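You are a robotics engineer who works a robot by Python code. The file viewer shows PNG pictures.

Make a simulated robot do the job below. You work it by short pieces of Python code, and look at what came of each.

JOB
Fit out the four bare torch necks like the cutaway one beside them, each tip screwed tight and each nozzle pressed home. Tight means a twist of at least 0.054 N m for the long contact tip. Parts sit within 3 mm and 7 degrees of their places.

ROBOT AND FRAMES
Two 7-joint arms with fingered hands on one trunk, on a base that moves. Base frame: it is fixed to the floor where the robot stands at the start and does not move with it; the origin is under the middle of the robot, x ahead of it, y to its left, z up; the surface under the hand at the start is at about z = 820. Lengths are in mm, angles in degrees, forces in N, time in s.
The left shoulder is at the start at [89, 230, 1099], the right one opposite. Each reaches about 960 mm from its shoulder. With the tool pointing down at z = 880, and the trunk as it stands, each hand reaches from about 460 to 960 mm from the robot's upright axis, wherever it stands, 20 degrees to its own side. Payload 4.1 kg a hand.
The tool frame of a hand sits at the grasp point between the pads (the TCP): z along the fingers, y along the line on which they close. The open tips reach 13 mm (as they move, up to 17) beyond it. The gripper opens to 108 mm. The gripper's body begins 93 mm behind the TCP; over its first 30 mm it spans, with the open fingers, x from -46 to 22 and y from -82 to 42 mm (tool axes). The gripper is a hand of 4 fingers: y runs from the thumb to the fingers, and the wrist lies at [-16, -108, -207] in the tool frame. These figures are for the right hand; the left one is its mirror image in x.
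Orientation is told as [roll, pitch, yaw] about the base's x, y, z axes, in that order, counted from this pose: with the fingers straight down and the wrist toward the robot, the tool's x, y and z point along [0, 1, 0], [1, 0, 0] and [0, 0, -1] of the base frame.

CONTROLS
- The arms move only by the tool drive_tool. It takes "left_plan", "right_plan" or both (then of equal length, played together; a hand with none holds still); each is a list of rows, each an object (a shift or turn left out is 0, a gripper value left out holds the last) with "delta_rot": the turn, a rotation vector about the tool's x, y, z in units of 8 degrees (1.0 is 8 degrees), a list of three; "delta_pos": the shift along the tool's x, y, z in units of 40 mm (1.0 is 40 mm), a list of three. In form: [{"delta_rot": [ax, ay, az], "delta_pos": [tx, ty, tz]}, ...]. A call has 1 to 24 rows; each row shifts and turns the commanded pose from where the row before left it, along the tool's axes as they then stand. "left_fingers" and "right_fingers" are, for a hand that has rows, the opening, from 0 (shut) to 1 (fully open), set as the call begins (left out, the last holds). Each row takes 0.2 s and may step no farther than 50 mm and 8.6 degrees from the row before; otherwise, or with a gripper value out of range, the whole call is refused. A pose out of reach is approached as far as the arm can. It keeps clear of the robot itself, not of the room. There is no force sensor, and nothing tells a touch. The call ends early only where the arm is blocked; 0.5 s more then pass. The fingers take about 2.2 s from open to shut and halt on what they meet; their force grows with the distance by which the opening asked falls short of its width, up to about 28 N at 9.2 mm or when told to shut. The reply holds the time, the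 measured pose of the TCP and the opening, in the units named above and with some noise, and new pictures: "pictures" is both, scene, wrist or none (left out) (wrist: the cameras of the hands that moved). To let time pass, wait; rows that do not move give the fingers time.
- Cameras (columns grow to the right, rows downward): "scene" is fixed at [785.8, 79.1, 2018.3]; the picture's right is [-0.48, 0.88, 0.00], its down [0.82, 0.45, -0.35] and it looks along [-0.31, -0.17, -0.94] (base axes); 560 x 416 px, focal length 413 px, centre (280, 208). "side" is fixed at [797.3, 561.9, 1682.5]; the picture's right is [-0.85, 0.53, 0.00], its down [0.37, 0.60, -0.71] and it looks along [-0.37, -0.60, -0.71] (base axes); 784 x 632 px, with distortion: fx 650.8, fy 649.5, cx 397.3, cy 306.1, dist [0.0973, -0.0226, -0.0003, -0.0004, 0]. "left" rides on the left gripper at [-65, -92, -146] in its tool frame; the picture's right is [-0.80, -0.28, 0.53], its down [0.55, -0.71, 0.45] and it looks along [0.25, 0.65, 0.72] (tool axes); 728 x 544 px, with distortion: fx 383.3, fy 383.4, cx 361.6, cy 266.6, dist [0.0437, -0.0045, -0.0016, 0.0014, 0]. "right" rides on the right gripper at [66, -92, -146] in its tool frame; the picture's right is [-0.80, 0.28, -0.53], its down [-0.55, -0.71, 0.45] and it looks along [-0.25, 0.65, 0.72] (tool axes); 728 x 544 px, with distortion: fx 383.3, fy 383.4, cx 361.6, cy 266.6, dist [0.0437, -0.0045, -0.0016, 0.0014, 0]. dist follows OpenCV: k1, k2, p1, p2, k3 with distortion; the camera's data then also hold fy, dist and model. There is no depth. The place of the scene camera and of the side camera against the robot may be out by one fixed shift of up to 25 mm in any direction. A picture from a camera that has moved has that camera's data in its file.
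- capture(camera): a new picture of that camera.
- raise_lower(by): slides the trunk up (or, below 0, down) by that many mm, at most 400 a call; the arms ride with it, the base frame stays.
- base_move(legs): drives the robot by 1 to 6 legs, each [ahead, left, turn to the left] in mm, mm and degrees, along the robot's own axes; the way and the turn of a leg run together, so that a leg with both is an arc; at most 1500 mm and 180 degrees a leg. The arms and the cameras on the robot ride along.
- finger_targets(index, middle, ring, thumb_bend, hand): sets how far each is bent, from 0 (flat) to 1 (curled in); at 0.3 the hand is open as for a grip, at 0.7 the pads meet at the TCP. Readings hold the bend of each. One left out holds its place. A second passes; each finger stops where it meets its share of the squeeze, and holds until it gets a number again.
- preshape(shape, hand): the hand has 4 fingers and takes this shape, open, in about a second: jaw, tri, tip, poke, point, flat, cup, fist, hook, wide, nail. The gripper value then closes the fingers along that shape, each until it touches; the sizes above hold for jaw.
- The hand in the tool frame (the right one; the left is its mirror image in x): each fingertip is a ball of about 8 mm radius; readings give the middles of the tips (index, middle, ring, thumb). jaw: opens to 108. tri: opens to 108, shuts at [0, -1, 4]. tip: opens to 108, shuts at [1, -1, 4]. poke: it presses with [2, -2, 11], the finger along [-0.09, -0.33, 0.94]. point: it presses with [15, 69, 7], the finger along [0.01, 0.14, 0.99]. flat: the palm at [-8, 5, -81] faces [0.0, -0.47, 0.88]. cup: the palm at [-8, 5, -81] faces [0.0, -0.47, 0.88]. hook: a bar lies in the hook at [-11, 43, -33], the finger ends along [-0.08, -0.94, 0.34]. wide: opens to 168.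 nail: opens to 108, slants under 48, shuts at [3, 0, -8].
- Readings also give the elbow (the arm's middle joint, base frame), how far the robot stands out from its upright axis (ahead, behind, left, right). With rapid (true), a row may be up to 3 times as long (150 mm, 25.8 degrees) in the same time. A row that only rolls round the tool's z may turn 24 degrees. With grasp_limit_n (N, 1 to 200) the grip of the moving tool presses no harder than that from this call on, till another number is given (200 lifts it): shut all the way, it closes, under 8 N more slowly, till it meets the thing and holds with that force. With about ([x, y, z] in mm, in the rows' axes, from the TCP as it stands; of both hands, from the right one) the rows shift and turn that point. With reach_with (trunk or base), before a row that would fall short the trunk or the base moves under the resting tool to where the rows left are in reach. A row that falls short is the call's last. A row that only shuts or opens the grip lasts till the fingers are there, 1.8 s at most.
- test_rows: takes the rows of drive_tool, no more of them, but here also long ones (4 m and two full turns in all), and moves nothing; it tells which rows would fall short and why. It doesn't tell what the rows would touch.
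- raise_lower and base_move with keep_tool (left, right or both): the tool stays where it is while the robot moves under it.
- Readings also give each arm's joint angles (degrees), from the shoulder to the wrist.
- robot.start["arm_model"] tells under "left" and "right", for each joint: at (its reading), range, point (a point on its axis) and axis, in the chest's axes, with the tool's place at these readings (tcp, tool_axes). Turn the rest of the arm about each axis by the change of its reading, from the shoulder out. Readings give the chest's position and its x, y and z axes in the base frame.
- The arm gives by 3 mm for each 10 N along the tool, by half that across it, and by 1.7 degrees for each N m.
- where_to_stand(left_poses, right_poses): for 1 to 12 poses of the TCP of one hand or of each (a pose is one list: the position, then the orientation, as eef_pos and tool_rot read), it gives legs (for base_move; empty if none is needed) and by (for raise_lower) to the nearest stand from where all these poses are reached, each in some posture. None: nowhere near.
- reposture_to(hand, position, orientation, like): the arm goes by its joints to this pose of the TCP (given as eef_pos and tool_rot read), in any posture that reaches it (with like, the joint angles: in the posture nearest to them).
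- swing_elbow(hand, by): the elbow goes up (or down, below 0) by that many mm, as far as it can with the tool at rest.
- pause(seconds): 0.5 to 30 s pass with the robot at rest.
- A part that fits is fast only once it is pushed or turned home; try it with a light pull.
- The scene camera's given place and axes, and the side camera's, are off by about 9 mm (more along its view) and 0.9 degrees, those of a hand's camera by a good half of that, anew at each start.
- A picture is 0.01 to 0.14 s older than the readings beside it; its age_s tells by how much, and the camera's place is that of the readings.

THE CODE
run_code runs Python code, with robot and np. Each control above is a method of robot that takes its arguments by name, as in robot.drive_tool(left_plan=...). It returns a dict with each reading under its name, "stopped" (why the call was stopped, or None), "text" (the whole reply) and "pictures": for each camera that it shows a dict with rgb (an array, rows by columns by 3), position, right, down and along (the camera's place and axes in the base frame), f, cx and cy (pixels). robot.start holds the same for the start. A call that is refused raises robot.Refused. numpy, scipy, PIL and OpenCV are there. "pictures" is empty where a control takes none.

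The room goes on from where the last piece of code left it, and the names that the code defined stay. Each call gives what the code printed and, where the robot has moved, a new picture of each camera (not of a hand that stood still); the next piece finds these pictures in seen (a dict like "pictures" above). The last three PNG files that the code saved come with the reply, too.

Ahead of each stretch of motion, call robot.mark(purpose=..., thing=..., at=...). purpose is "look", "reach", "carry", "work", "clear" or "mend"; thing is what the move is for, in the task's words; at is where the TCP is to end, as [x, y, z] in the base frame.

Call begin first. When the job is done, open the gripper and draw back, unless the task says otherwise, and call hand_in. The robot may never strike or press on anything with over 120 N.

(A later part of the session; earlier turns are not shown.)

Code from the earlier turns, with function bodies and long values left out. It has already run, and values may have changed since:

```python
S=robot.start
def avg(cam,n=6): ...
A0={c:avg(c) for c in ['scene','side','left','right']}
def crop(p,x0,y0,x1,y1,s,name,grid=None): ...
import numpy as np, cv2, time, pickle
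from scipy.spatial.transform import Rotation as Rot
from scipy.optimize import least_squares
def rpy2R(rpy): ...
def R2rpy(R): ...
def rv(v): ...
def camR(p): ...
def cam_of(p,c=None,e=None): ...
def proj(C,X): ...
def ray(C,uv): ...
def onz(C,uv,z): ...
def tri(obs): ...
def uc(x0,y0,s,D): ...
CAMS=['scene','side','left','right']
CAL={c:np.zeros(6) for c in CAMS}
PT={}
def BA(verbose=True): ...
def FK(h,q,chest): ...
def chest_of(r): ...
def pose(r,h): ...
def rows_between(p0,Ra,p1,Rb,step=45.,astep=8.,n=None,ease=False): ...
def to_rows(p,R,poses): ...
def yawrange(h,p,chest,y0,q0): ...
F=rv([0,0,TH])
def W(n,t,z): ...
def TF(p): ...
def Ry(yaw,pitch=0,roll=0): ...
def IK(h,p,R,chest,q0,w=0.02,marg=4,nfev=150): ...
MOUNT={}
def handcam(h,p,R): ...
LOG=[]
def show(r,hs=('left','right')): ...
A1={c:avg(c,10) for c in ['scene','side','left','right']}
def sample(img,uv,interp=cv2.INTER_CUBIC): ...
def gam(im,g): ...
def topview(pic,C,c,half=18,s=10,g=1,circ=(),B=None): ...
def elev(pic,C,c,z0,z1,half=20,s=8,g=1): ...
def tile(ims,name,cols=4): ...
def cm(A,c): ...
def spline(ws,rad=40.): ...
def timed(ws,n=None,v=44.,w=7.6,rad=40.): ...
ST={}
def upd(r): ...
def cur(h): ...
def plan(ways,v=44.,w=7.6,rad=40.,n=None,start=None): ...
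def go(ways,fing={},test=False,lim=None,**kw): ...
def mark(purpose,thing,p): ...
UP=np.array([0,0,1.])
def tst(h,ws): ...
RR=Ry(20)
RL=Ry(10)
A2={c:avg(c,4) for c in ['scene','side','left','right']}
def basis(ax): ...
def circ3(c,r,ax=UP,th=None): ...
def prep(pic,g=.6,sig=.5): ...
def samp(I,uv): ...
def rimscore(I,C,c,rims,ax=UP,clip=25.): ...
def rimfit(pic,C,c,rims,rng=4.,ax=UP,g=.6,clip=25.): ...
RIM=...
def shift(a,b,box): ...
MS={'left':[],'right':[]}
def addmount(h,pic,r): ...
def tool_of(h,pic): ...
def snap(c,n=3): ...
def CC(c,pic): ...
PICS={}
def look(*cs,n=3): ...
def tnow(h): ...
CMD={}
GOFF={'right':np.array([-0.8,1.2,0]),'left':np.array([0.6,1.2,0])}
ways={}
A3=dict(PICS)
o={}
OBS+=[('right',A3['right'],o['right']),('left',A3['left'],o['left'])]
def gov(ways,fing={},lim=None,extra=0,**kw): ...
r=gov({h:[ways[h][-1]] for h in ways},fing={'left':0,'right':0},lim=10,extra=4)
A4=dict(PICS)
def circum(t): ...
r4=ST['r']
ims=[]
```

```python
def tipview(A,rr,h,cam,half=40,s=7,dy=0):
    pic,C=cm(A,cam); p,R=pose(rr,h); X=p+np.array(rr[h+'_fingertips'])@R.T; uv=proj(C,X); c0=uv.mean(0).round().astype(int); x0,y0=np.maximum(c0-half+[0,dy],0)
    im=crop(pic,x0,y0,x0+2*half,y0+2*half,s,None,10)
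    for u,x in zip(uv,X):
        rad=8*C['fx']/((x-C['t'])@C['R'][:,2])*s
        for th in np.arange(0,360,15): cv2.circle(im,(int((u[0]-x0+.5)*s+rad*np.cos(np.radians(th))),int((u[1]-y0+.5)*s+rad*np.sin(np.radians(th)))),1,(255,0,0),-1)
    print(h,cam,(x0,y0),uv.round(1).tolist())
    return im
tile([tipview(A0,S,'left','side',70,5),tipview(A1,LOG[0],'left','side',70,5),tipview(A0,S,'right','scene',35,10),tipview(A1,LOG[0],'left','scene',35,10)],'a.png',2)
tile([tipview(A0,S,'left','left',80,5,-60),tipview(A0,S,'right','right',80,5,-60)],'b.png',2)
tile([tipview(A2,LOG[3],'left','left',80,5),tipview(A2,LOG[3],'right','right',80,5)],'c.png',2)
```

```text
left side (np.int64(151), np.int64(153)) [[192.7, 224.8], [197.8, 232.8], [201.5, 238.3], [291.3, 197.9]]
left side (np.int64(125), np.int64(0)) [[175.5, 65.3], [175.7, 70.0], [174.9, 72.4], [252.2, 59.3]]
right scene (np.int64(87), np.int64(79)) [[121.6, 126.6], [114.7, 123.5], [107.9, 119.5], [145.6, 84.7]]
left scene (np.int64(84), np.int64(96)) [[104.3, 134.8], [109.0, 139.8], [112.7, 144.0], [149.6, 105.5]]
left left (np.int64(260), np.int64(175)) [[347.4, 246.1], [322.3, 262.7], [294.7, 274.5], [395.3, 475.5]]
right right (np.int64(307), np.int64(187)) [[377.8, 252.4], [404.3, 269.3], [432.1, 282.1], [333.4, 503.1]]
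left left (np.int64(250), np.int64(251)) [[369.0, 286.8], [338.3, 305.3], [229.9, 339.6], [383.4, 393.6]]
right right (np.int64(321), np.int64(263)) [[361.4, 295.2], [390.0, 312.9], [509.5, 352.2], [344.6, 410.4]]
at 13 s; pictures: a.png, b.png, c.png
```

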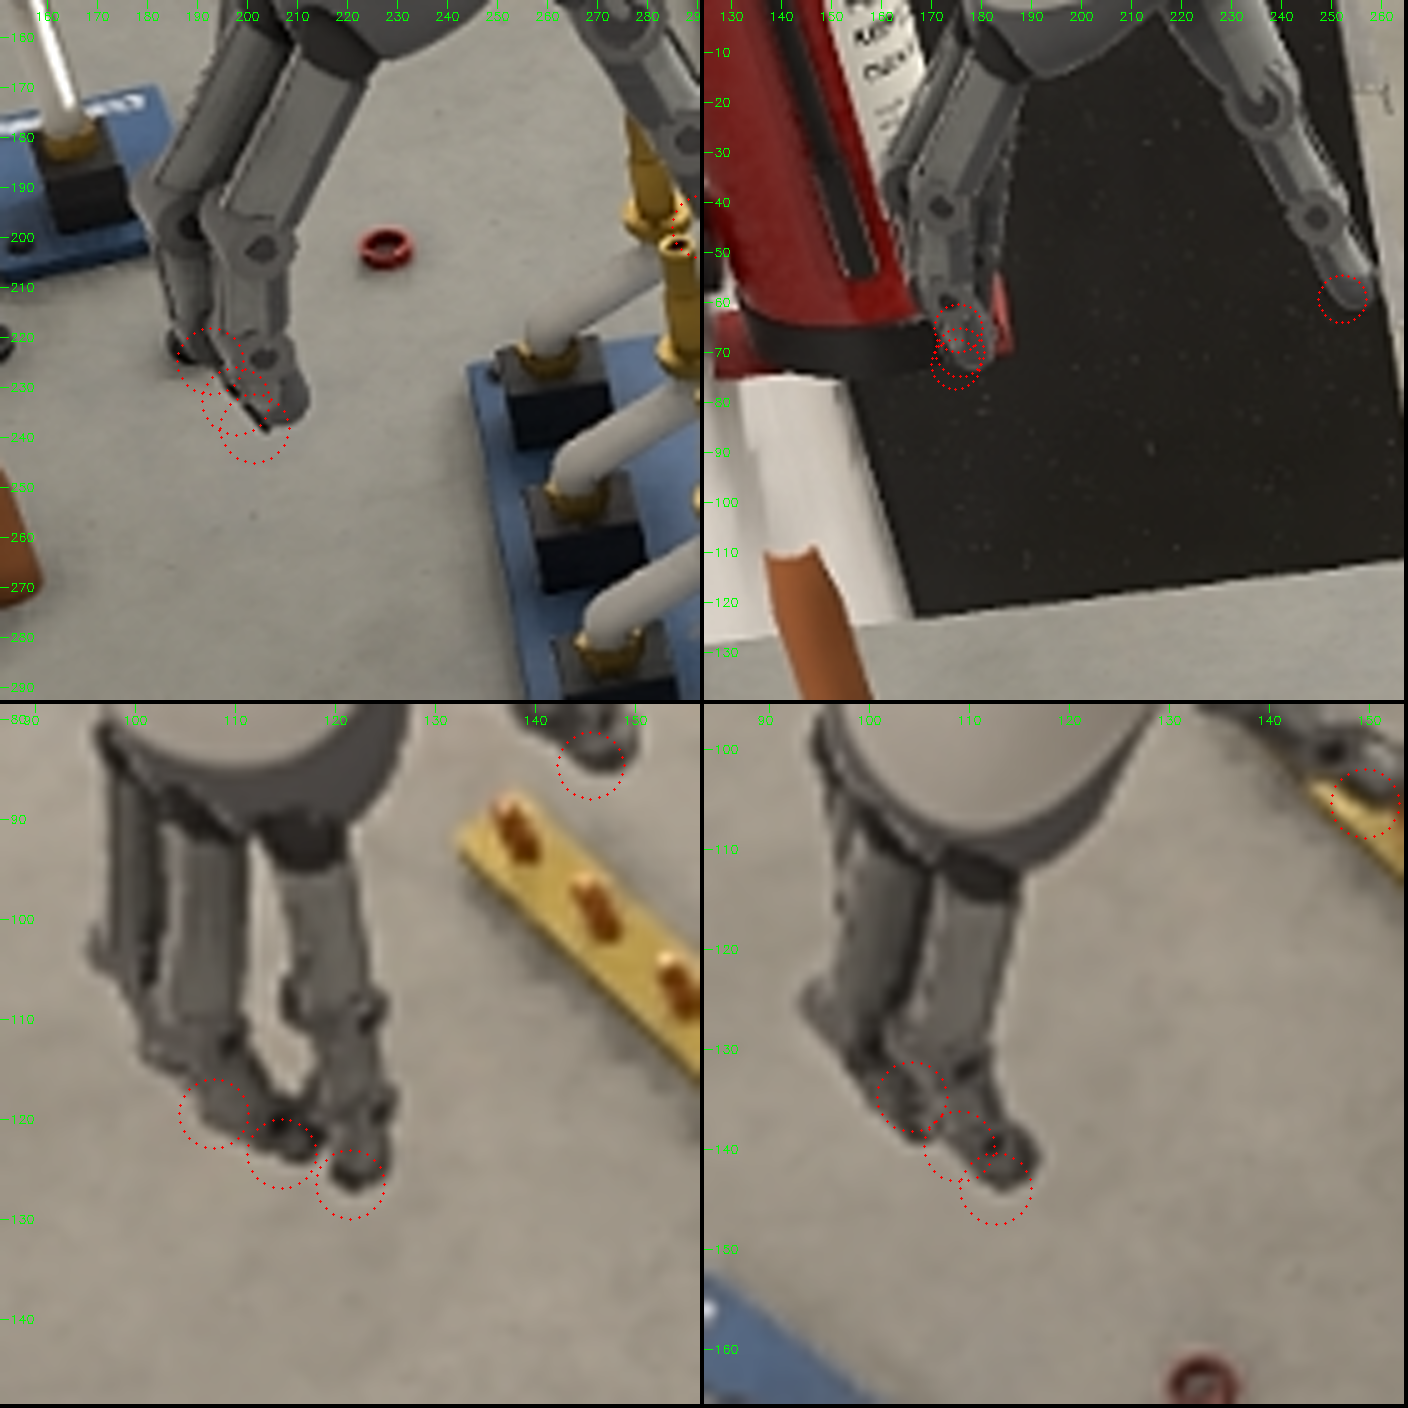

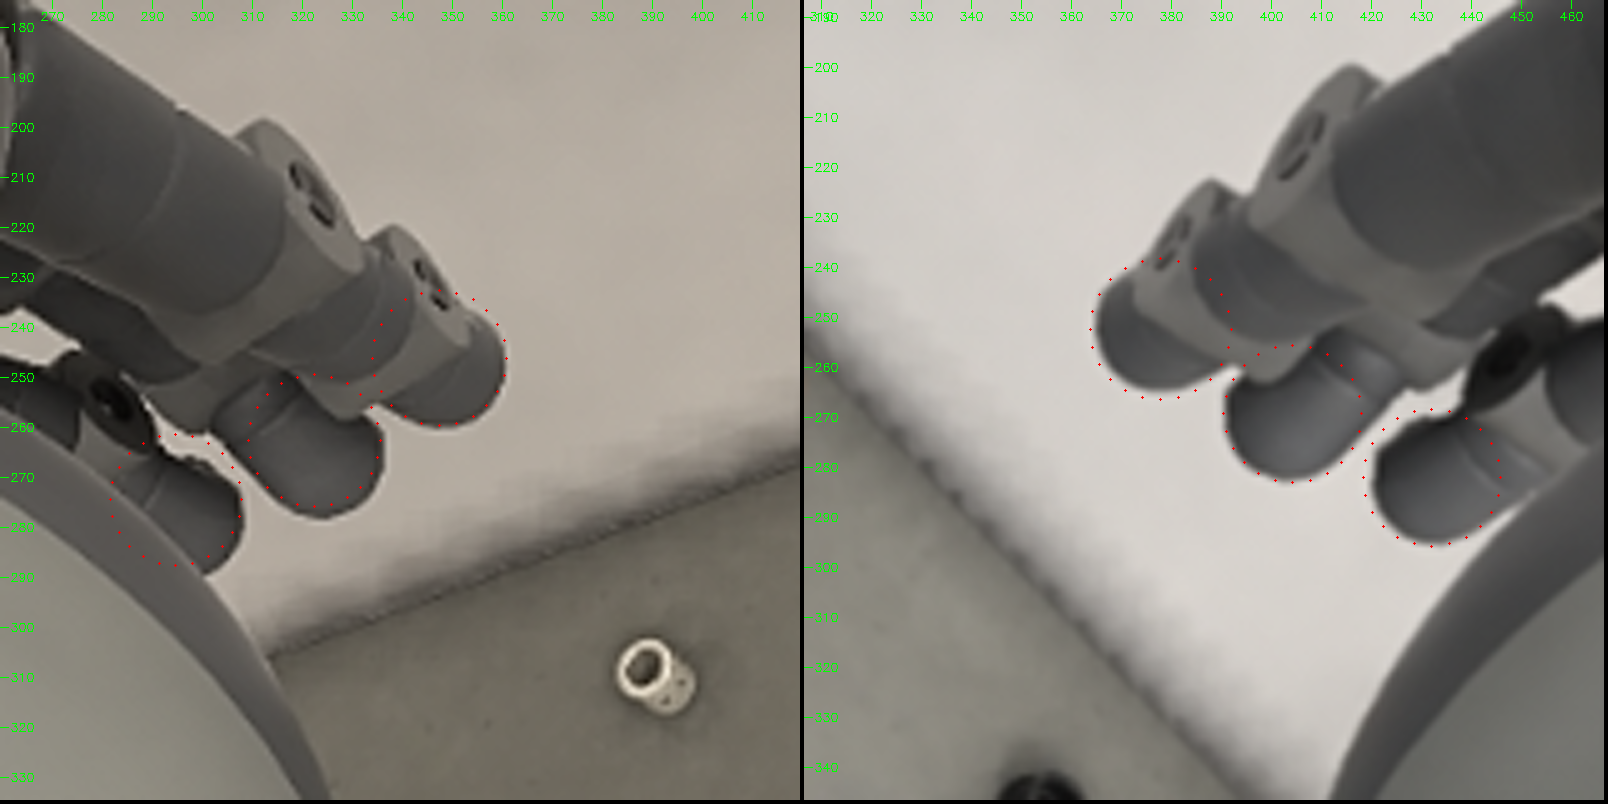

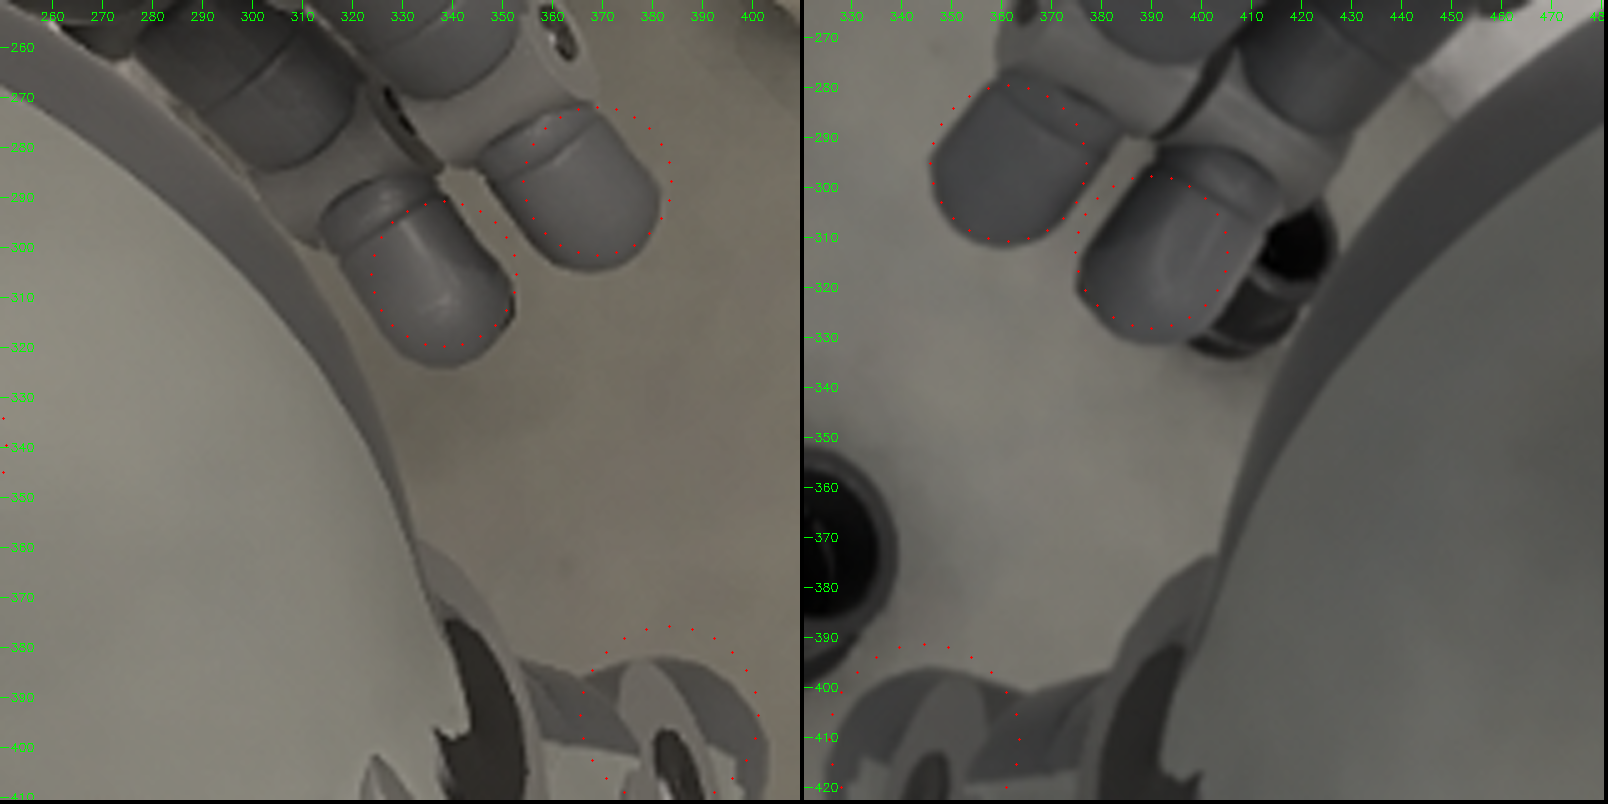

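```python
TIPS=[  # cam, pic, reading, hand, {finger: uv}
 ('side',A0['side'],S,'left',{2:(205.6,231.2),3:(296,191)}),
 ('side',A1['side'],LOG[0],'left',{2:(177.8,68.6),3:(253.4,57)}),
 ('scene',A0['scene'],S,'right',{0:(122.4,123.95),3:(146.5,81.95)}),
 ('scene',A1['scene'],LOG[0],'left',{2:(113.55,140.75),3:(150.35,101.95)}),
 ('side',A2['side'],LOG[3],'left',{3:(199.6,383.4),2:(179.6,373.8)}),
 ('side',A2['side'],LOG[3],'right',{3:(200.5,190.1),0:(176.,202.9)}),
 ('left',A0['left'],S,'left',{0:(347.8,247.2),1:(323.6,265.2),2:(295.4,277.4)}),
 ('right',A0['right'],S,'right',{0:(377.8,251.6),1:(404,270),2:(433.4,282.6)}),
 ('left',A2['left'],LOG[3],'left',{0:(367,290.4),1:(337.9,309.4),3:(385,400.5)}),
 ('right',A2['right'],LOG[3],'right',{0:(360.8,296.6),1:(390.6,315.4),3:(343.3,415)}),
]
from scipy.sparse import lil_matrix
def BA(verbose=True,esig=(.5,.1),freef=False):
    names=sorted({k for _,_,o in OBS for k in o})
    X0=[]
    for k in names:
        ob=[(cam_of(p,CAL[c]),o[k]) for c,p,o in OBS if k in o]
        X0.append(PT[k] if k in PT else (tri(ob) if len(ob)>1 else onz(*ob[0],835.)))
    X0=np.array(X0); idx={k:i for i,k in enumerate(names)}
    groups=sorted({k[0] if k[0].isupper() else k[:2] for k in names})
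    nE=6*len(OBS); nT=3*len(TIPS)
    TX=[(lambda p,R:p+np.array(rr[h+'_fingertips'])[list(o)]@R.T)(*pose(rr,h)) for c,pic,rr,h,o in TIPS]
    def un(x): return {c:x[6*i:6*i+6] for i,c in enumerate(CAMS)}, x[24:28], x[28:28+nE].reshape(-1,6), x[28+nE:28+nE+nT].reshape(-1,3), x[28+nE+nT:].reshape(-1,3)
    def mk(c,p,cal,ff,e=None):
        C=cam_of(p,cal[c],e); k=1+ff[CAMS.index(c)]/100; C['fx']*=k; C['fy']*=k; return C
    def f(x):
        cal,ff,E,ET,X=un(x); r=[]
        for (c,p,o),e in zip(OBS,E):
            C=mk(c,p,cal,ff,e); ks=list(o)
            r.append(((proj(C,X[[idx[k] for k in ks]])-np.array([o[k] for k in ks]))/0.4).ravel())
            r.append(e/(np.array([esig[0]]*3+[esig[1]]*3) if c in('left','right') else 1e-3))
        for (c,pic,rr,h,o),e,Xt in zip(TIPS,ET,TX):
            r.append(((proj(mk(c,pic,cal,ff),Xt+e)-np.array(list(o.values())))/(1.0 if c in('left','right') else .6)).ravel()); r.append(e/.8)
        for c in CAMS: r.append(cal[c]/(np.array([15,15,20,.7,.7,.7]) if c in('scene','side') else np.array([3,3,7,.4,.4,.4])))
        r.append(ff/(2. if freef else 1e-3))
        for g in groups:
            if g in 'NZIRDT' or g in ('pc','ps','mc','ms'):
                z=X[[idx[k] for k in names if k.startswith(g)],2]; r.append((z-z.mean())/0.2)
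        return np.concatenate(r)
    x0=np.r_[np.concatenate([CAL[c] for c in CAMS]),np.zeros(4+nE+nT),X0.ravel()]
    s=least_squares(f,x0,loss='soft_l1',f_scale=2,x_scale='jac',max_nfev=30)
    cal,ff,E,ET,X=un(s.x)
    if not freef: CAL.update(cal); PT.update({k:X[i] for k,i in idx.items()})
    print('cost',s.cost,'ff',ff,cal)
    if verbose:
        for (c,p,o),e in zip(OBS,E):
            C=mk(c,p,cal,ff,e); rr={k:np.linalg.norm(proj(C,X[idx[k]])-o[k]) for k in o}
            print(c,'rms %.2f'%np.sqrt(np.mean(np.square(list(rr.values())))),e,{k:round(float(v),1) for k,v in rr.items() if v>1})
        for (c,pic,rr,h,o),e,Xt in zip(TIPS,ET,TX): print(c,h,e,(proj(mk(c,pic,cal,ff),Xt+e)-np.array(list(o.values()))).ravel())
        print(' '.join('%s%s'%(k,TF(X[idx[k]]).round(1)) for k in names if k[0].isupper()))
    return E
E=BA(freef=True); E=BA()
```

```text
cost 66.43006212478285 ff [-0.13 -0.2  -0.21 -0.44] {'scene': array([-8.35, 14.07, -0.5 , -0.  , -0.58,  0.31]), 'side': array([-12.25,  12.27,   0.25,   0.07,  -0.09,   0.2 ]), 'left': array([-0.64, -0.02,  0.3 , -0.12,  0.12,  0.54]), 'right': array([-2.28, -1.51,  9.44,  0.15,  0.09,  0.58])}
side rms 0.37 [-0. -0.  0. -0.  0. -0.] {'ps1': 1.1}
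scene rms 0.33 [-0. -0.  0. -0.  0. -0.] {}
right rms 0.34 [ 0.27  0.14  0.28 -0.02 -0.04  0.01] {}
left rms 0.31 [ 0.03 -0.01 -0.06 -0.01  0.03  0.09] {}
right rms 0.36 [-0.    0.14  0.16  0.02 -0.02  0.03] {}
left rms 0.42 [-0.03 -0.22 -0.16 -0.04 -0.01 -0.06] {'I2': 1.1}
right rms 0.24 [ 0.23 -0.03 -0.52  0.03  0.01 -0.04] {}
left rms 0.13 [-0.15  0.36 -0.02  0.05  0.03 -0.  ] {}
right rms 0.11 [-0.3   0.07 -0.23  0.02  0.04 -0.01] {}
left rms 0.11 [ 0.27 -0.23  0.17 -0.01 -0.04 -0.03] {}
side left [-1.01 -0.23  0.95] [ 0.22  0.11 -0.79  0.7 ]
side left [ 0.36 -0.11 -0.18] [-0.46  0.47  1.03 -0.75]
scene right [-0.02  0.07 -0.02] [-0.01 -0.21 -0.09  0.2 ]
scene left [-0.32 -0.17  0.25] [-0.04  0.02  0.05  0.59]
side left [-0.08 -0.18  0.15] [ 0.32  0.36 -0.27 -0.14]
side right [ 0.03  0.08 -0.13] [ 0.13  0.15 -0.15 -0.32]
left left [ 0.06 -0.57 -0.3 ] [ 0.8   0.84 -0.63 -0.24 -0.73 -0.37]
right right [ 0.03  0.45 -0.16] [-0.17  0.57  0.73 -0.46 -0.13  0.05]
left left [0.4  0.22 0.08] [ 2.15 -0.33 -0.21 -0.33 -0.87  0.66]
right right [ 0.26  0.24 -0.39] [ 0.19 -0.26 -0.21 -0.89  0.2   1.05]
D1[ 512.9 -427.1  839.1] D2[685.7 100.5 839.1] D3[862.1  69.4 839.2] D4[838.8 249.6 839.1] I1[ 745.5 -418.4  839.4] I2[ 834.4 -438.8  839.4] I3[700.9 -86.4 839.4] I4[778.2  94.5 839.4] I4b[737.   45.8 839.4] N1[ 556.4 -315.   971.5] N2[ 556.6 -225.2  971.4] N3[ 557.1 -134.9  971.5] N4[557.5 -45.3 971.5] R1[ 476.8 -334.6  827.3] R2[ 665.8 -462.9  827.3] R3[653.2 354.8 827.3] R4[444.7 405.5 827.3] T1[ 486.4 -522.8  858. ] T2[ 485.5 -567.9  858. ] T3[ 485.6 -611.8  858. ] T4[ 485.9 -655.7  858.1] Z1[ 827.3 -283.3  893.1] Z2[453.3  19.3 893.1] Z3[600.8 148.  893.1] Z4[523.4 350.7 893.1]
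cost 67.65797065889174 ff [-0. -0. -0. -0.] {'scene': array([-8.88, 13.43, -1.6 , -0.03, -0.56,  0.31]), 'side': array([-12.16,  12.11,  -1.29,   0.07,  -0.11,   0.2 ]), 'left': array([-0.55, -0.12, -0.15, -0.14,  0.13,  0.55]), 'right': array([-2.04, -1.64,  8.44,  0.15,  0.  ,  0.61])}
side rms 0.37 [-0. -0.  0. -0.  0. -0.] {'ps1': 1.1}
scene rms 0.33 [-0. -0.  0. -0.  0. -0.] {}
right rms 0.35 [ 0.13  0.04  0.51 -0.04 -0.03  0.  ] {}
left rms 0.32 [ 0.01 -0.04 -0.05 -0.03  0.03  0.07] {}
right rms 0.36 [-0.01  0.19  0.15  0.03 -0.03  0.04] {}
left rms 0.42 [-0.03 -0.18 -0.16 -0.02 -0.01 -0.04] {'I2': 1.1}
right rms 0.25 [ 0.38 -0.   -0.75  0.03 -0.   -0.04] {}
left rms 0.13 [-0.14  0.3  -0.03  0.04  0.03 -0.01] {}
right rms 0.12 [-0.26  0.19 -0.25  0.03  0.04  0.  ] {}
left rms 0.10 [ 0.29 -0.26  0.13 -0.01 -0.04 -0.04] {}
side left [-0.98 -0.28  1.04] [ 0.24  0.15 -0.78  0.71]
side left [ 0.37 -0.1  -0.22] [-0.47  0.46  1.04 -0.79]
scene right [-0.02  0.07 -0.02] [-0.   -0.2  -0.09  0.18]
scene left [-0.32 -0.19  0.26] [-0.03  0.05  0.06  0.58]
side left [-0.11 -0.23  0.2 ] [ 0.31  0.4  -0.26 -0.1 ]
side right [-0.02  0.12 -0.17] [ 0.1   0.12 -0.19 -0.34]
left left [ 0.05 -0.67 -0.35] [ 0.77  0.84 -0.67 -0.23 -0.76 -0.35]
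right right [ 0.09  0.59 -0.16] [-0.17  0.62  0.75 -0.43 -0.08  0.07]
left left [0.37 0.14 0.05] [ 2.11 -0.3  -0.25 -0.3  -0.9   0.62]
right right [ 0.27  0.34 -0.36] [ 0.22 -0.16 -0.16 -0.8   0.18  0.93]
D1[ 512.8 -426.9  839. ] D2[685.7 100.3 839. ] D3[862.1  69.2 839.1] D4[838.9 249.3 839. ] I1[ 745.5 -418.   839.5] I2[ 834.2 -438.4  839.5] I3[700.8 -86.4 839.5] I4[778.2  94.3 839.5] I4b[736.9  45.6 839.4] N1[ 556.3 -314.9  971.5] N2[ 556.5 -225.   971.4] N3[ 557.1 -135.   971.4] N4[557.5 -45.4 971.5] R1[ 476.9 -334.2  827.5] R2[ 665.7 -462.4  827.5] R3[653.2 354.7 827.5] R4[444.8 405.4 827.5] T1[ 486.4 -522.4  858.1] T2[ 485.6 -567.3  858.1] T3[ 485.7 -611.2  858.1] T4[ 486.  -655.1  858.1] Z1[ 827.1 -283.2  893.2] Z2[453.4  19.2 893.2] Z3[600.9 147.8 893.1] Z4[523.5 350.5 893.1]
at 13 s; pictures: none, as the robot has not moved
```

```python
lib6=r'''
def rev_curves(C,c,prof,ax=UP,step=6.):
    """prof: closed list of (r,z) going up the outside, then down the bore. Returns visible rim points and side lines (3D) with tangents."""
    a,b,ax=basis(ax); cam=np.array([(C['t']-c)@a,(C['t']-c)@b,(C['t']-c)@ax])
    th=np.radians(np.arange(0,360,step)); pts=[];tan=[];ids=[]
    for i,(r,z) in enumerate(prof):
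        if r<=0: continue
        pts.append(np.c_[r*np.cos(th),r*np.sin(th),np.full(len(th),z)]); tan.append(np.c_[-np.sin(th),np.cos(th),0*th]); ids.append(np.full(len(th),i))
    D=np.hypot(*cam[:2]); ph=np.arctan2(cam[1],cam[0])
    for i in range(len(prof)-1):
        (r0,z0),(r1,z1)=prof[i],prof[i+1]
        if z1-z0<1.5: continue
        k=(r1-r0)/(z1-z0); cs=(r0+k*(cam[2]-z0))/D
        if abs(cs)>=1: continue
        for sg in(-1,1):
            t=ph+sg*np.arccos(cs); u=np.linspace(.08,.92,max(3,int((z1-z0)/1.)))
            r=r0+u*(r1-r0); pts.append(np.c_[r*np.cos(t),r*np.sin(t),z0+u*(z1-z0)]); tan.append(np.tile([k*np.cos(t),k*np.sin(t),1],(len(u),1))); ids.append(np.full(len(u),100+i))
    P=np.concatenate(pts);T=np.concatenate(tan);ids=np.concatenate(ids)
    d=cam-P; d/=np.linalg.norm(d,axis=1)[:,None]
    ss=np.r_[np.arange(.6,6,.3),np.arange(6,110,.6)]; Q=P[:,None]+ss[None,:,None]*d[:,None]
    rr=np.hypot(Q[...,0],Q[...,1]); zz=Q[...,2]
    pr=np.array(prof); z0=pr[:,1].min(); sc=10
    M=np.zeros((int((pr[:,1].max()-z0)*sc)+5,int(pr[:,0].max()*sc)+5),np.uint8); cv2.fillPoly(M,[np.round(np.c_[pr[:,0]*sc,(pr[:,1]-z0)*sc+2]).astype(np.int32)],1)
    M=cv2.erode(M,np.ones((3,3),np.uint8))
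    ii=np.round((zz-z0)*sc+2).astype(int); jj=np.round(rr*sc).astype(int); ok=(ii>=0)&(ii<M.shape[0])&(jj<M.shape[1])
    hit=np.zeros(ii.shape,bool); hit[ok]=M[ii[ok],jj[ok]]>0
    v=~hit.any(1)
    return P[v],T[v],ids[v]
def toworld(P,c,ax):
    a,b,ax=basis(ax); return np.asarray(c)+P@np.array([a,b,ax])
def overlay(pic,C,objs,half=45,s=8,g=.6,centre=None):
    c0=np.round(proj(C,objs[0][0]+objs[0][2]*np.mean([p[1] for p in objs[0][1]])) if centre is None else centre).astype(int)
    H,Wd=pic['rgb'].shape[:2]; x0=int(np.clip(c0[0]-half,0,Wd-2*half)); y0=int(np.clip(c0[1]-half,0,H-2*half))
    im=np.ascontiguousarray(gam(crop(pic,x0,y0,x0+2*half,y0+2*half,s,None),g))
    for (c,prof,ax),col in zip(objs,[(0,255,255),(255,0,255),(0,255,0),(255,255,0)]):
        P,T,ids=rev_curves(C,c,prof,ax,8.)
        for u in proj(C,toworld(P,c,ax)): cv2.circle(im,(int(round((u[0]-x0+.5)*s-.5)),int(round((u[1]-y0+.5)*s-.5))),1,col,-1)
    return im
'''
open('lib6.py','w').write(lib6); exec(lib6)
PROF={'I':[(8,0),(13.5,0),(13.5,4),(11.2,4),(11.2,13),(10.6,18),(8,18)],
      'D':[(6.7,0),(10.3,0),(10.3,18),(6.7,18)]}
ims=[]
for c,k,A in [('right','I1',A3),('left','I4b',A3),('left','D2',A3),('left','I4b',A2)]:
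    pic,C=cm(A,c); X,s=rimfit(pic,C,PT[k],RIM[k[0]],3); print(k,TF(X))
    ims.append(overlay(pic,C,[(X-UP*18,PROF[k[0]],UP)],half=38,s=9))
tile(ims,'a.png',2)
for h,uv in [('right',(365,357.)),('left',(364.5,351.5))]:
    pic,C=cm(A4,h); p,R=tool_of(h,pic); c,rad=circum(r4[h+'_fingertips'])
    print(h,'circum',c,rad,[R.T@(onz(C,uv,z)-p) for z in (839.5,837)])
```

```text
I1 [ 746.24 -418.24  839.46]
I4b [736.31  45.64 839.43]
D2 [685.07 100.51 839.03]
I4b [737.32  45.14 839.43]
right circum [-3.66  0.99] 16.419670488508352 [array([-2.06, -1.47,  1.89]), array([-3.23,  0.02,  4.39])]
left circum [ 5.82 -1.12] 16.127328371990075 [array([ 2.67, -3.19,  2.88]), array([ 3.79, -1.7 ,  5.38])]
at 13 s; pictures: a.png
```

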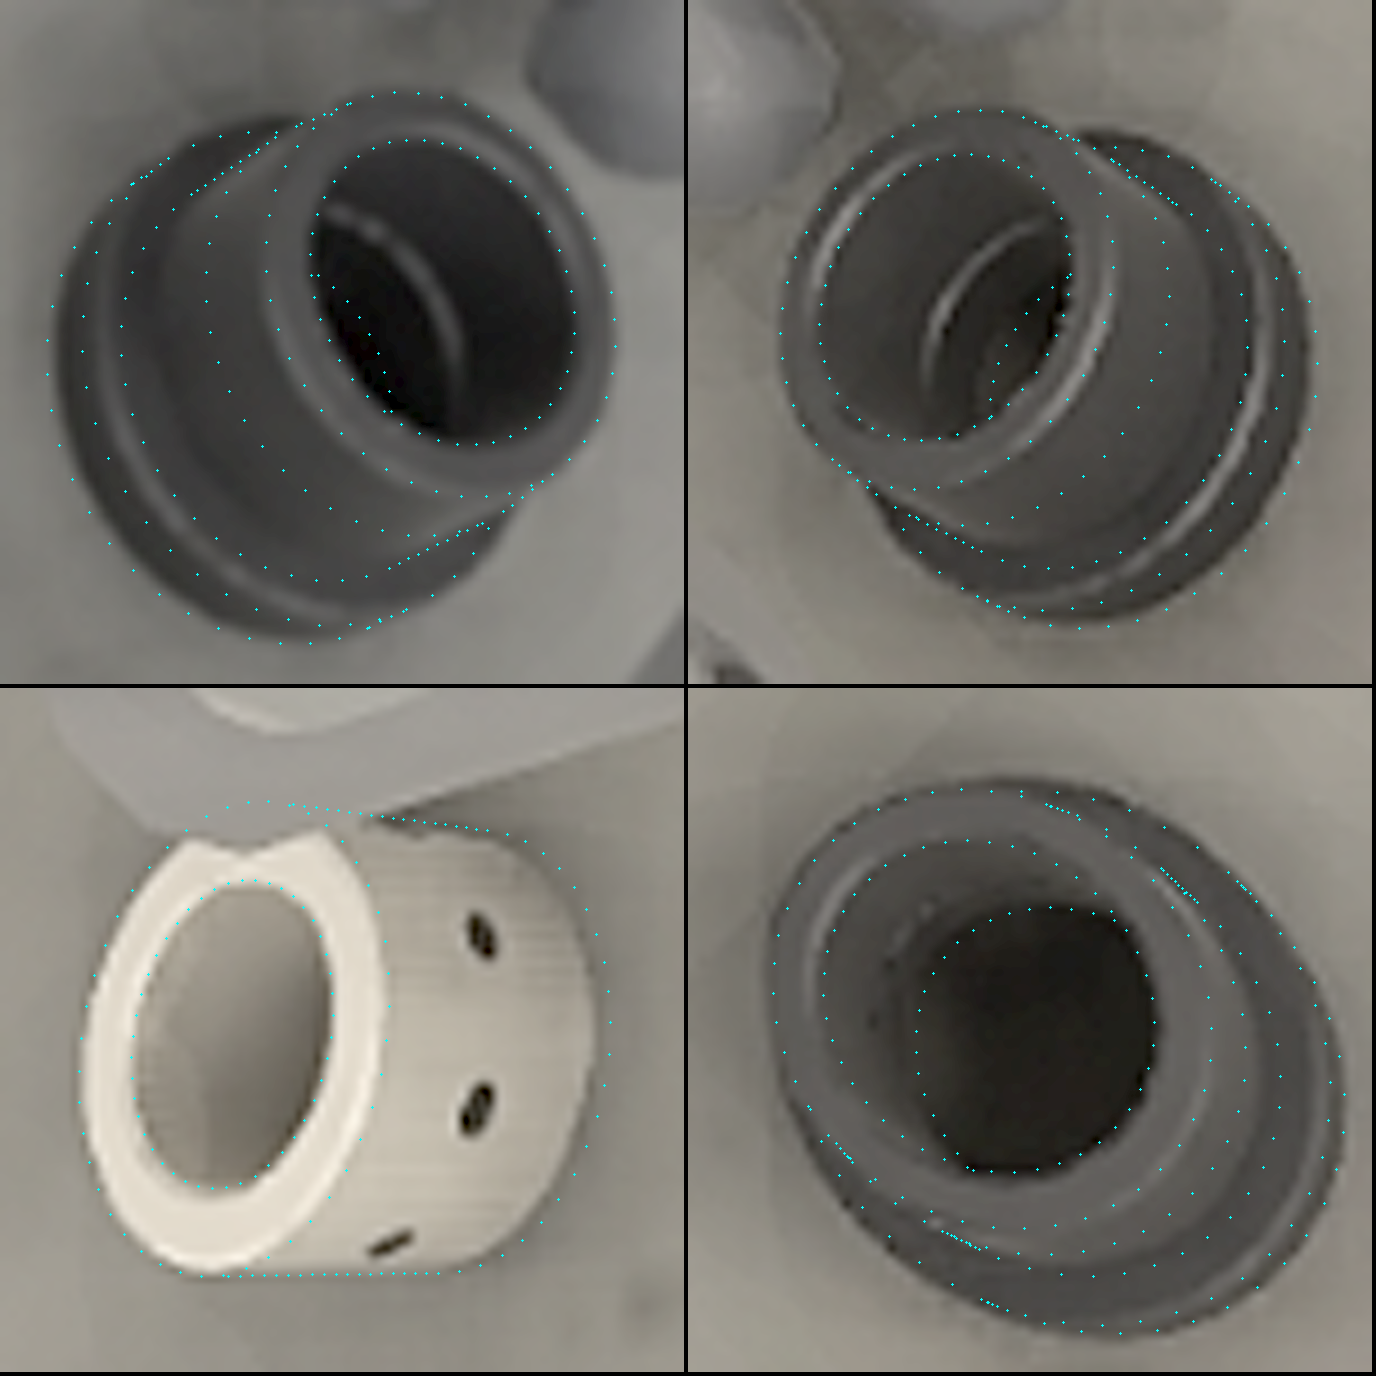

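```python
ways={}
for h,d in [('right',(-1.9,-1.9,0)),('left',(2.5,-3.2,0))]:
    p,R=tnow(h); g=p+R@np.array(d); g[2]=835.3; ways[h]=(g,CMD[h][1])
mark('mend','black insulators',ways['right'][0])
Z0={'delta_pos':[0,0,0],'delta_rot':[0,0,0]}
def gov(ways,fing={},lim=None,extra=0,pre=0,**kw):
    pl=plan(ways,start=CMD,**kw)
    for k in pl: pl[k]=[Z0]*pre+pl[k]+[Z0]*extra
    for h,f in fing.items(): pl[h+'_fingers']=float(f)
    if lim: pl['grasp_limit_n']=lim
    r=upd(robot.drive_tool(**pl))
    if r['stopped']: print('STOPPED',r['stopped'],r['text'])
    for h,ws in ways.items():
        CMD[h]=ws[-1]
        p,R=tnow(h); print(h,'at',TF(p),R2rpy(F.T@R),'err',TF(p-ws[-1][0]),'eef-cam',TF(cur(h)[0]-p),'w',r[h+'_grip_width'],'t',r['time_s'])
    return r
r=gov({h:[ways[h]] for h in ways},fing={'left':.31,'right':.31},pre=1,n=2)
look('left','right'); A5=dict(PICS); ims=[]
for c,k in [('right','I1'),('left','I4b')]:
    pic,C=cm(A5,c); X,s=rimfit(pic,C,PT[k]-UP*1+W(-3,0,0),RIM[k[0]],5); p,R=tool_of(c,pic); print(k,TF(X),TF(X-PT[k]),s,'in tool',R.T@(X-p))
    ims.append(overlay(pic,C,[(X-UP*18,PROF[k[0]],UP)],half=60,s=6))
tile(ims,'a.png'); show(r)
```

```text
right at [ 734.76 -419.92  833.57] [ 0.01  0.05 19.86] err [-2.11  0.9  -1.73] eef-cam [-0.26 -0.24  0.43] w 33.1 t 14.7
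left at [726.65  43.44 833.72] [-0.12 -0.49 10.1 ] err [-0.84 -0.13 -1.58] eef-cam [0.11 0.45 0.58] w 33.6 t 14.7
I1 [ 739.21 -420.77  838.46] [-6.27 -2.74 -1.  ] 17.379093170166016 in tool [-2.32  3.9  -4.89]
I4b [727.91  50.05 838.43] [-9.03  4.48 -1.  ] 8.488956451416016 in tool [ 6.28  2.44 -4.7 ]
t 14.7 stopped None
left [726.76  43.88 834.3 ] [-0.2  -0.6  10.06] w 33.6 tri q [  76.   64.  -73.   86. -117.   61. -124.] 
   tips [[-9.4, 24.2, 3.8], [9.6, 24.5, 5.3], [26.7, -8.0, -59.7], [1.9, -25.0, 2.7]] bend [0.58, 0.57, 0.95, 0.58]
right [ 734.5  -420.15  834.  ] [ 0.1   0.   19.86] w 33.1 tri q [ 56.  47. -47. 102.  50. -73.  39.] 
   tips [[9.9, 24.0, 4.0], [-9.4, 24.6, 3.9], [-26.4, -7.4, -59.8], [-1.6, -25.3, 3.4]] bend [0.58, 0.58, 0.95, 0.58]
at 15 s; pictures: scene, right, left, side, a.png
```

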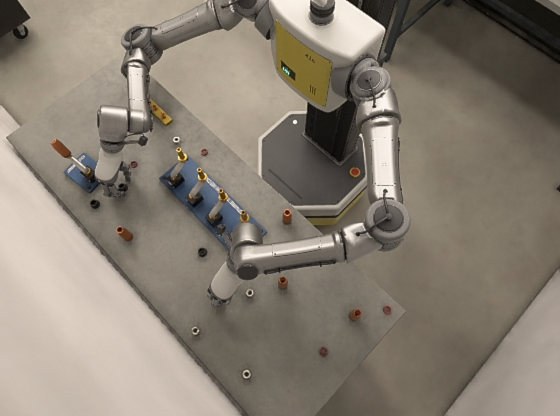

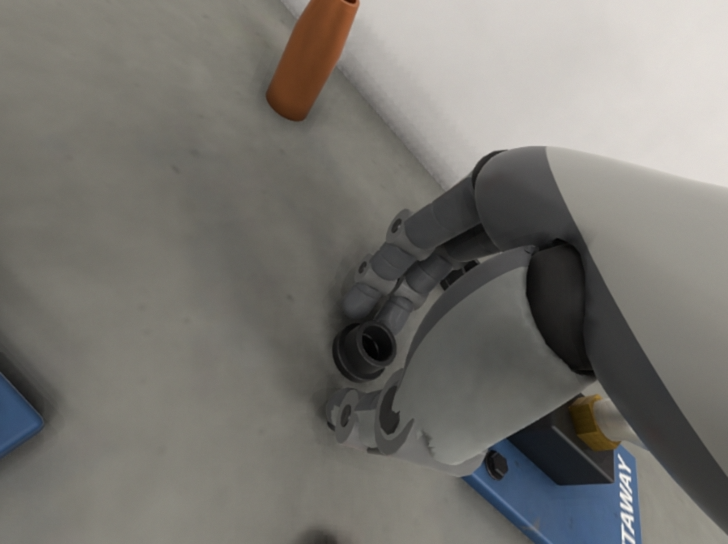

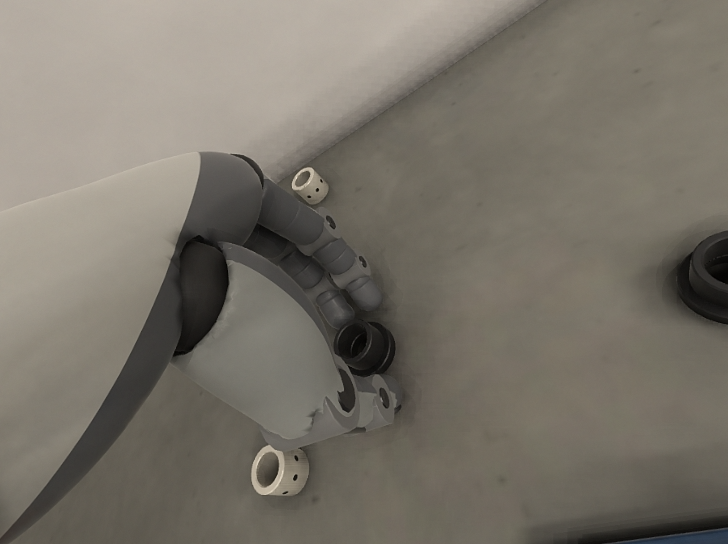

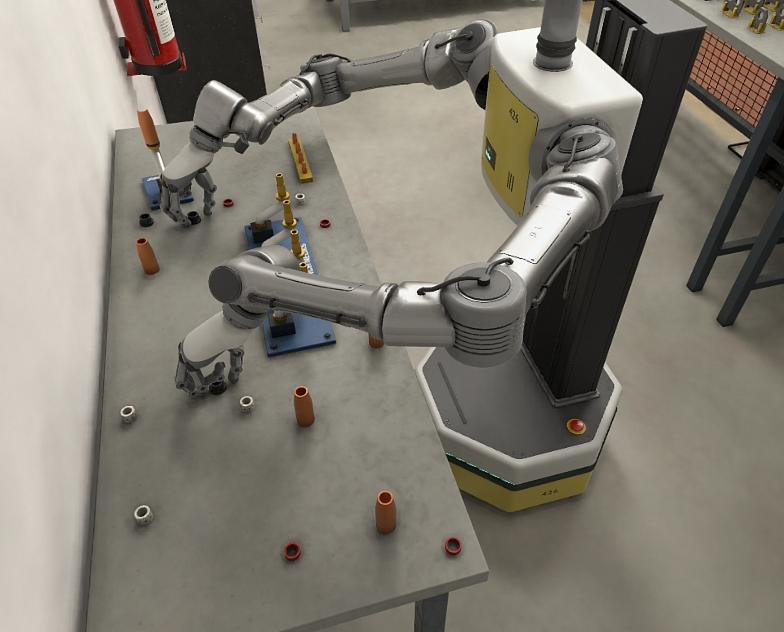

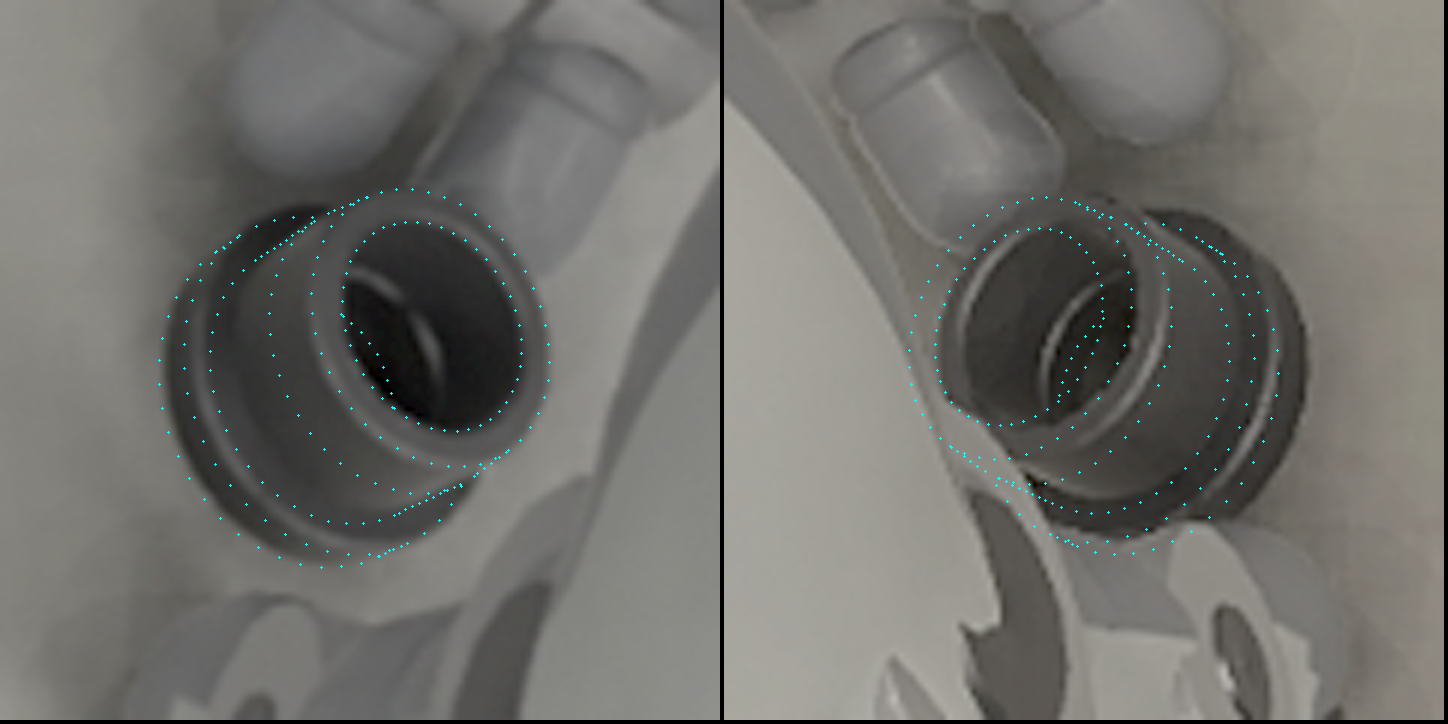

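```python
for k in ['D3','D2']:
    for nm,A in [('A2',A2),('A3',A3),('A4',A4),('A5',A5)]:
        pic,C=cm(A,'left'); uv=proj(C,PT[k])
        if k=='D2' and nm=='A2': continue
        X,s=rimfit(pic,C,PT[k],RIM['D'],3); print(k,nm,TF(X-PT[k]),round(s,1),uv)
def plane_shift(pa,Ca,pb,Cb,c,half=15):
    a=topview(pa,Ca,c,half,4)[30:,30:]; b=topview(pb,Cb,c,half,4)[30:,30:]
    return shift(a,b,(0,0,a.shape[1],a.shape[0]))/4
def orth(pic,C,c,half,s=4):
    a=(np.arange(2*half*s)+.5)/s-half; U,V=np.meshgrid(a,a)
    return sample(pic['rgb'],proj(C,np.asarray(c)+U[...,None]*F[:,0]+V[...,None]*F[:,1]))
for k in ['pc1','ms1']:
    a=orth(*cm(A3,'right'),PT[k]+(W(0,5,0) if k=='pc1' else 0),9)
    for nm,A in [('A4',A4),('A5',A5)]:
        b=orth(*cm(A,'right'),PT[k]+(W(0,5,0) if k=='pc1' else 0),9); print(k,nm,shift(a,b,(0,0,72,72))/4)
print([ (l['time_s'],l['chest position'],l['robot x, y, heading']) for l in LOG])
```

```text
D3 A2 [ 0.44 -0.23  0.  ] 46.5 [409.62 235.78]
D3 A3 [-1.68 -0.16  0.  ] 44.5 [308.69 185.48]
D3 A4 [-2.28 -1.6   0.  ] 44.7 [305.56 188.72]
D3 A5 [-2.35 -1.15  0.  ] 44.4 [300.65 176.8 ]
D2 A3 [-0.66  0.16  0.  ] 38.4 [281.41 476.9 ]
D2 A4 [-0.62 -1.59  0.  ] 38.3 [276.38 478.97]
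D2 A5 [-1.17 -1.29  0.  ] 36.5 [265.12 465.62]
pc1 A4 [-1.98  4.03]
pc1 A5 [-0.98  8.65]
ms1 A4 [-2.05  5.47]
ms1 A5 [-2.01  6.08]
[(2.0, [-65.2, -237.0, 1068.4], [-66.9, -236.9, -15.8]), (2.9, [-65.8, -238.2, 1068.5], [-66.9, -236.8, -15.8]), (3.8, [-65.6, -238.0, 1068.5], [-66.9, -236.8, -15.8]), (8.0, [-63.6, -237.2, 1066.9], [-66.9, -236.8, -15.8]), (8.5, [-63.5, -237.1, 1066.9], [-66.9, -236.8, -15.8]), (9.0, [-63.5, -237.1, 1066.9], [-66.9, -236.8, -15.8]), (10.6, [-63.6, -237.2, 1066.9], [-66.9, -236.8, -15.8]), (12.7, [-64.1, -237.2, 1067.0], [-66.9, -236.8, -15.8]), (14.7, [-63.6, -237.1, 1066.9], [-66.9, -236.8, -15.8])]
at 15 s; pictures: none, as the robot has not moved
```

```python
tile([topview(*cm(A,'right'),PT[k],half=20,s=8) for k in ['pc1','ms1'] for A in [A2,A3,A4,A5]]+[topview(*cm(A,'right'),PT['Z1']-UP*72,half=20,s=8) for A in [A2,A3,A4,A5]],'a.png')
```

```text
at 15 s; pictures: a.png
```

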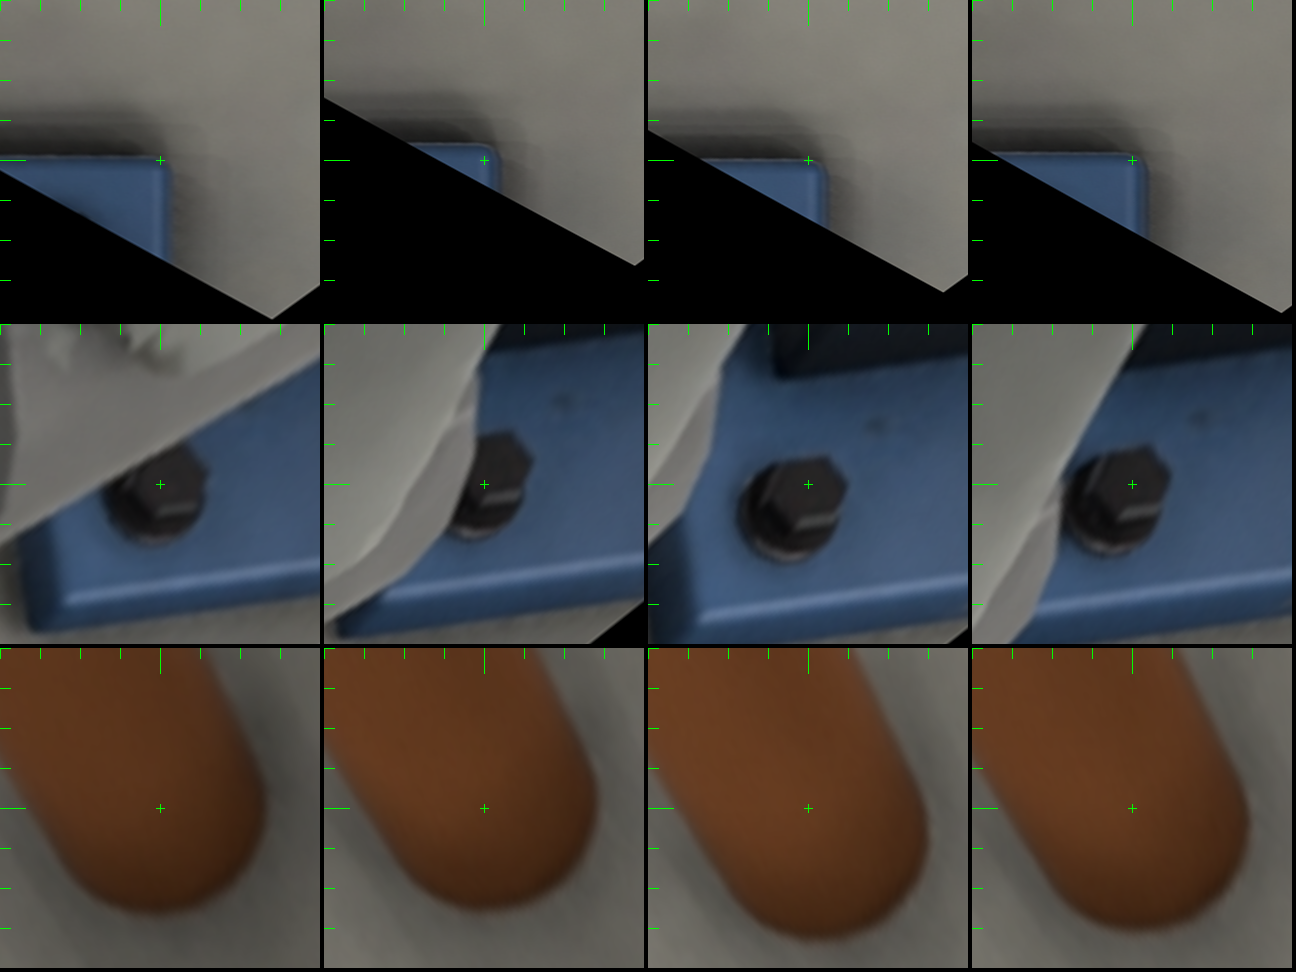

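```python
RD={'A0':S,'A1':LOG[0],'A2':LOG[3],'A3':LOG[6],'A4':LOG[7],'A5':LOG[8]}; AS={'A0':A0,'A1':A1,'A2':A2,'A3':A3,'A4':A4,'A5':A5}
for h in MS:
    MS[h]=[]
    for k in RD: addmount(h,AS[k][h],RD[k])
    MOUNT[h]=(np.mean([m[0] for m in MS[h]],0),Rot.from_matrix([m[1] for m in MS[h]]).mean().as_matrix())
    print(h,MOUNT[h][0],np.std([m[0] for m in MS[h]],0),np.std([np.degrees(Rot.from_matrix(m[1]@MOUNT[h][1].T).as_rotvec()) for m in MS[h]],0))
def eefpic(h,pic,rr,w=1.):
    p,R=pose(rr,h); q=dict(pic); pos=p+R@MOUNT[h][0]; M=R@MOUNT[h][1]
    q['position']=w*pos+(1-w)*pic['position']; M=Rot.from_matrix([M,camR(pic)]).mean([w+1e-9,1-w+1e-9]).as_matrix(); q['right'],q['down'],q['along']=M.T
    return q
for k in ['D3','D2']:
    for nm in ['A2','A3','A4','A5']:
        pic=eefpic('left',AS[nm]['left'],RD[nm]); C=CC('left',pic)
        if k=='D2' and nm=='A2': continue
        X,s=rimfit(pic,C,PT[k],RIM['D'],3); print(k,nm,TF(X-PT[k]),round(s,1))
ee=[eefpic('right',AS[nm]['right'],RD[nm]) for nm in ['A2','A3','A4','A5']]
tile([topview(p,CC('right',p),PT[k],half=20,s=8) for k in ['pc1','ms1'] for p in ee]+[topview(p,CC('right',p),PT['Z1']-UP*72,half=20,s=8) for p in ee],'a.png')
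```

```text
left [ -64.3   -93.07 -146.12] [0.53 0.43 0.88] [0.06 0.07 0.04]
right [  63.39  -91.7  -145.64] [0.63 0.63 0.44] [0.03 0.06 0.04]
D3 A2 [-1.09 -0.6   0.  ] 46.1
D3 A3 [-0.86 -0.55  0.  ] 44.6
D3 A4 [ 0.43 -0.8   0.  ] 45.2
D3 A5 [-2.25 -0.53  0.  ] 44.5
D2 A3 [ 0.05 -0.4   0.  ] 38.3
D2 A4 [ 0.22 -0.6   0.  ] 41.4
D2 A5 [-1.37 -0.75  0.  ] 36.4
at 15 s; pictures: a.png
```

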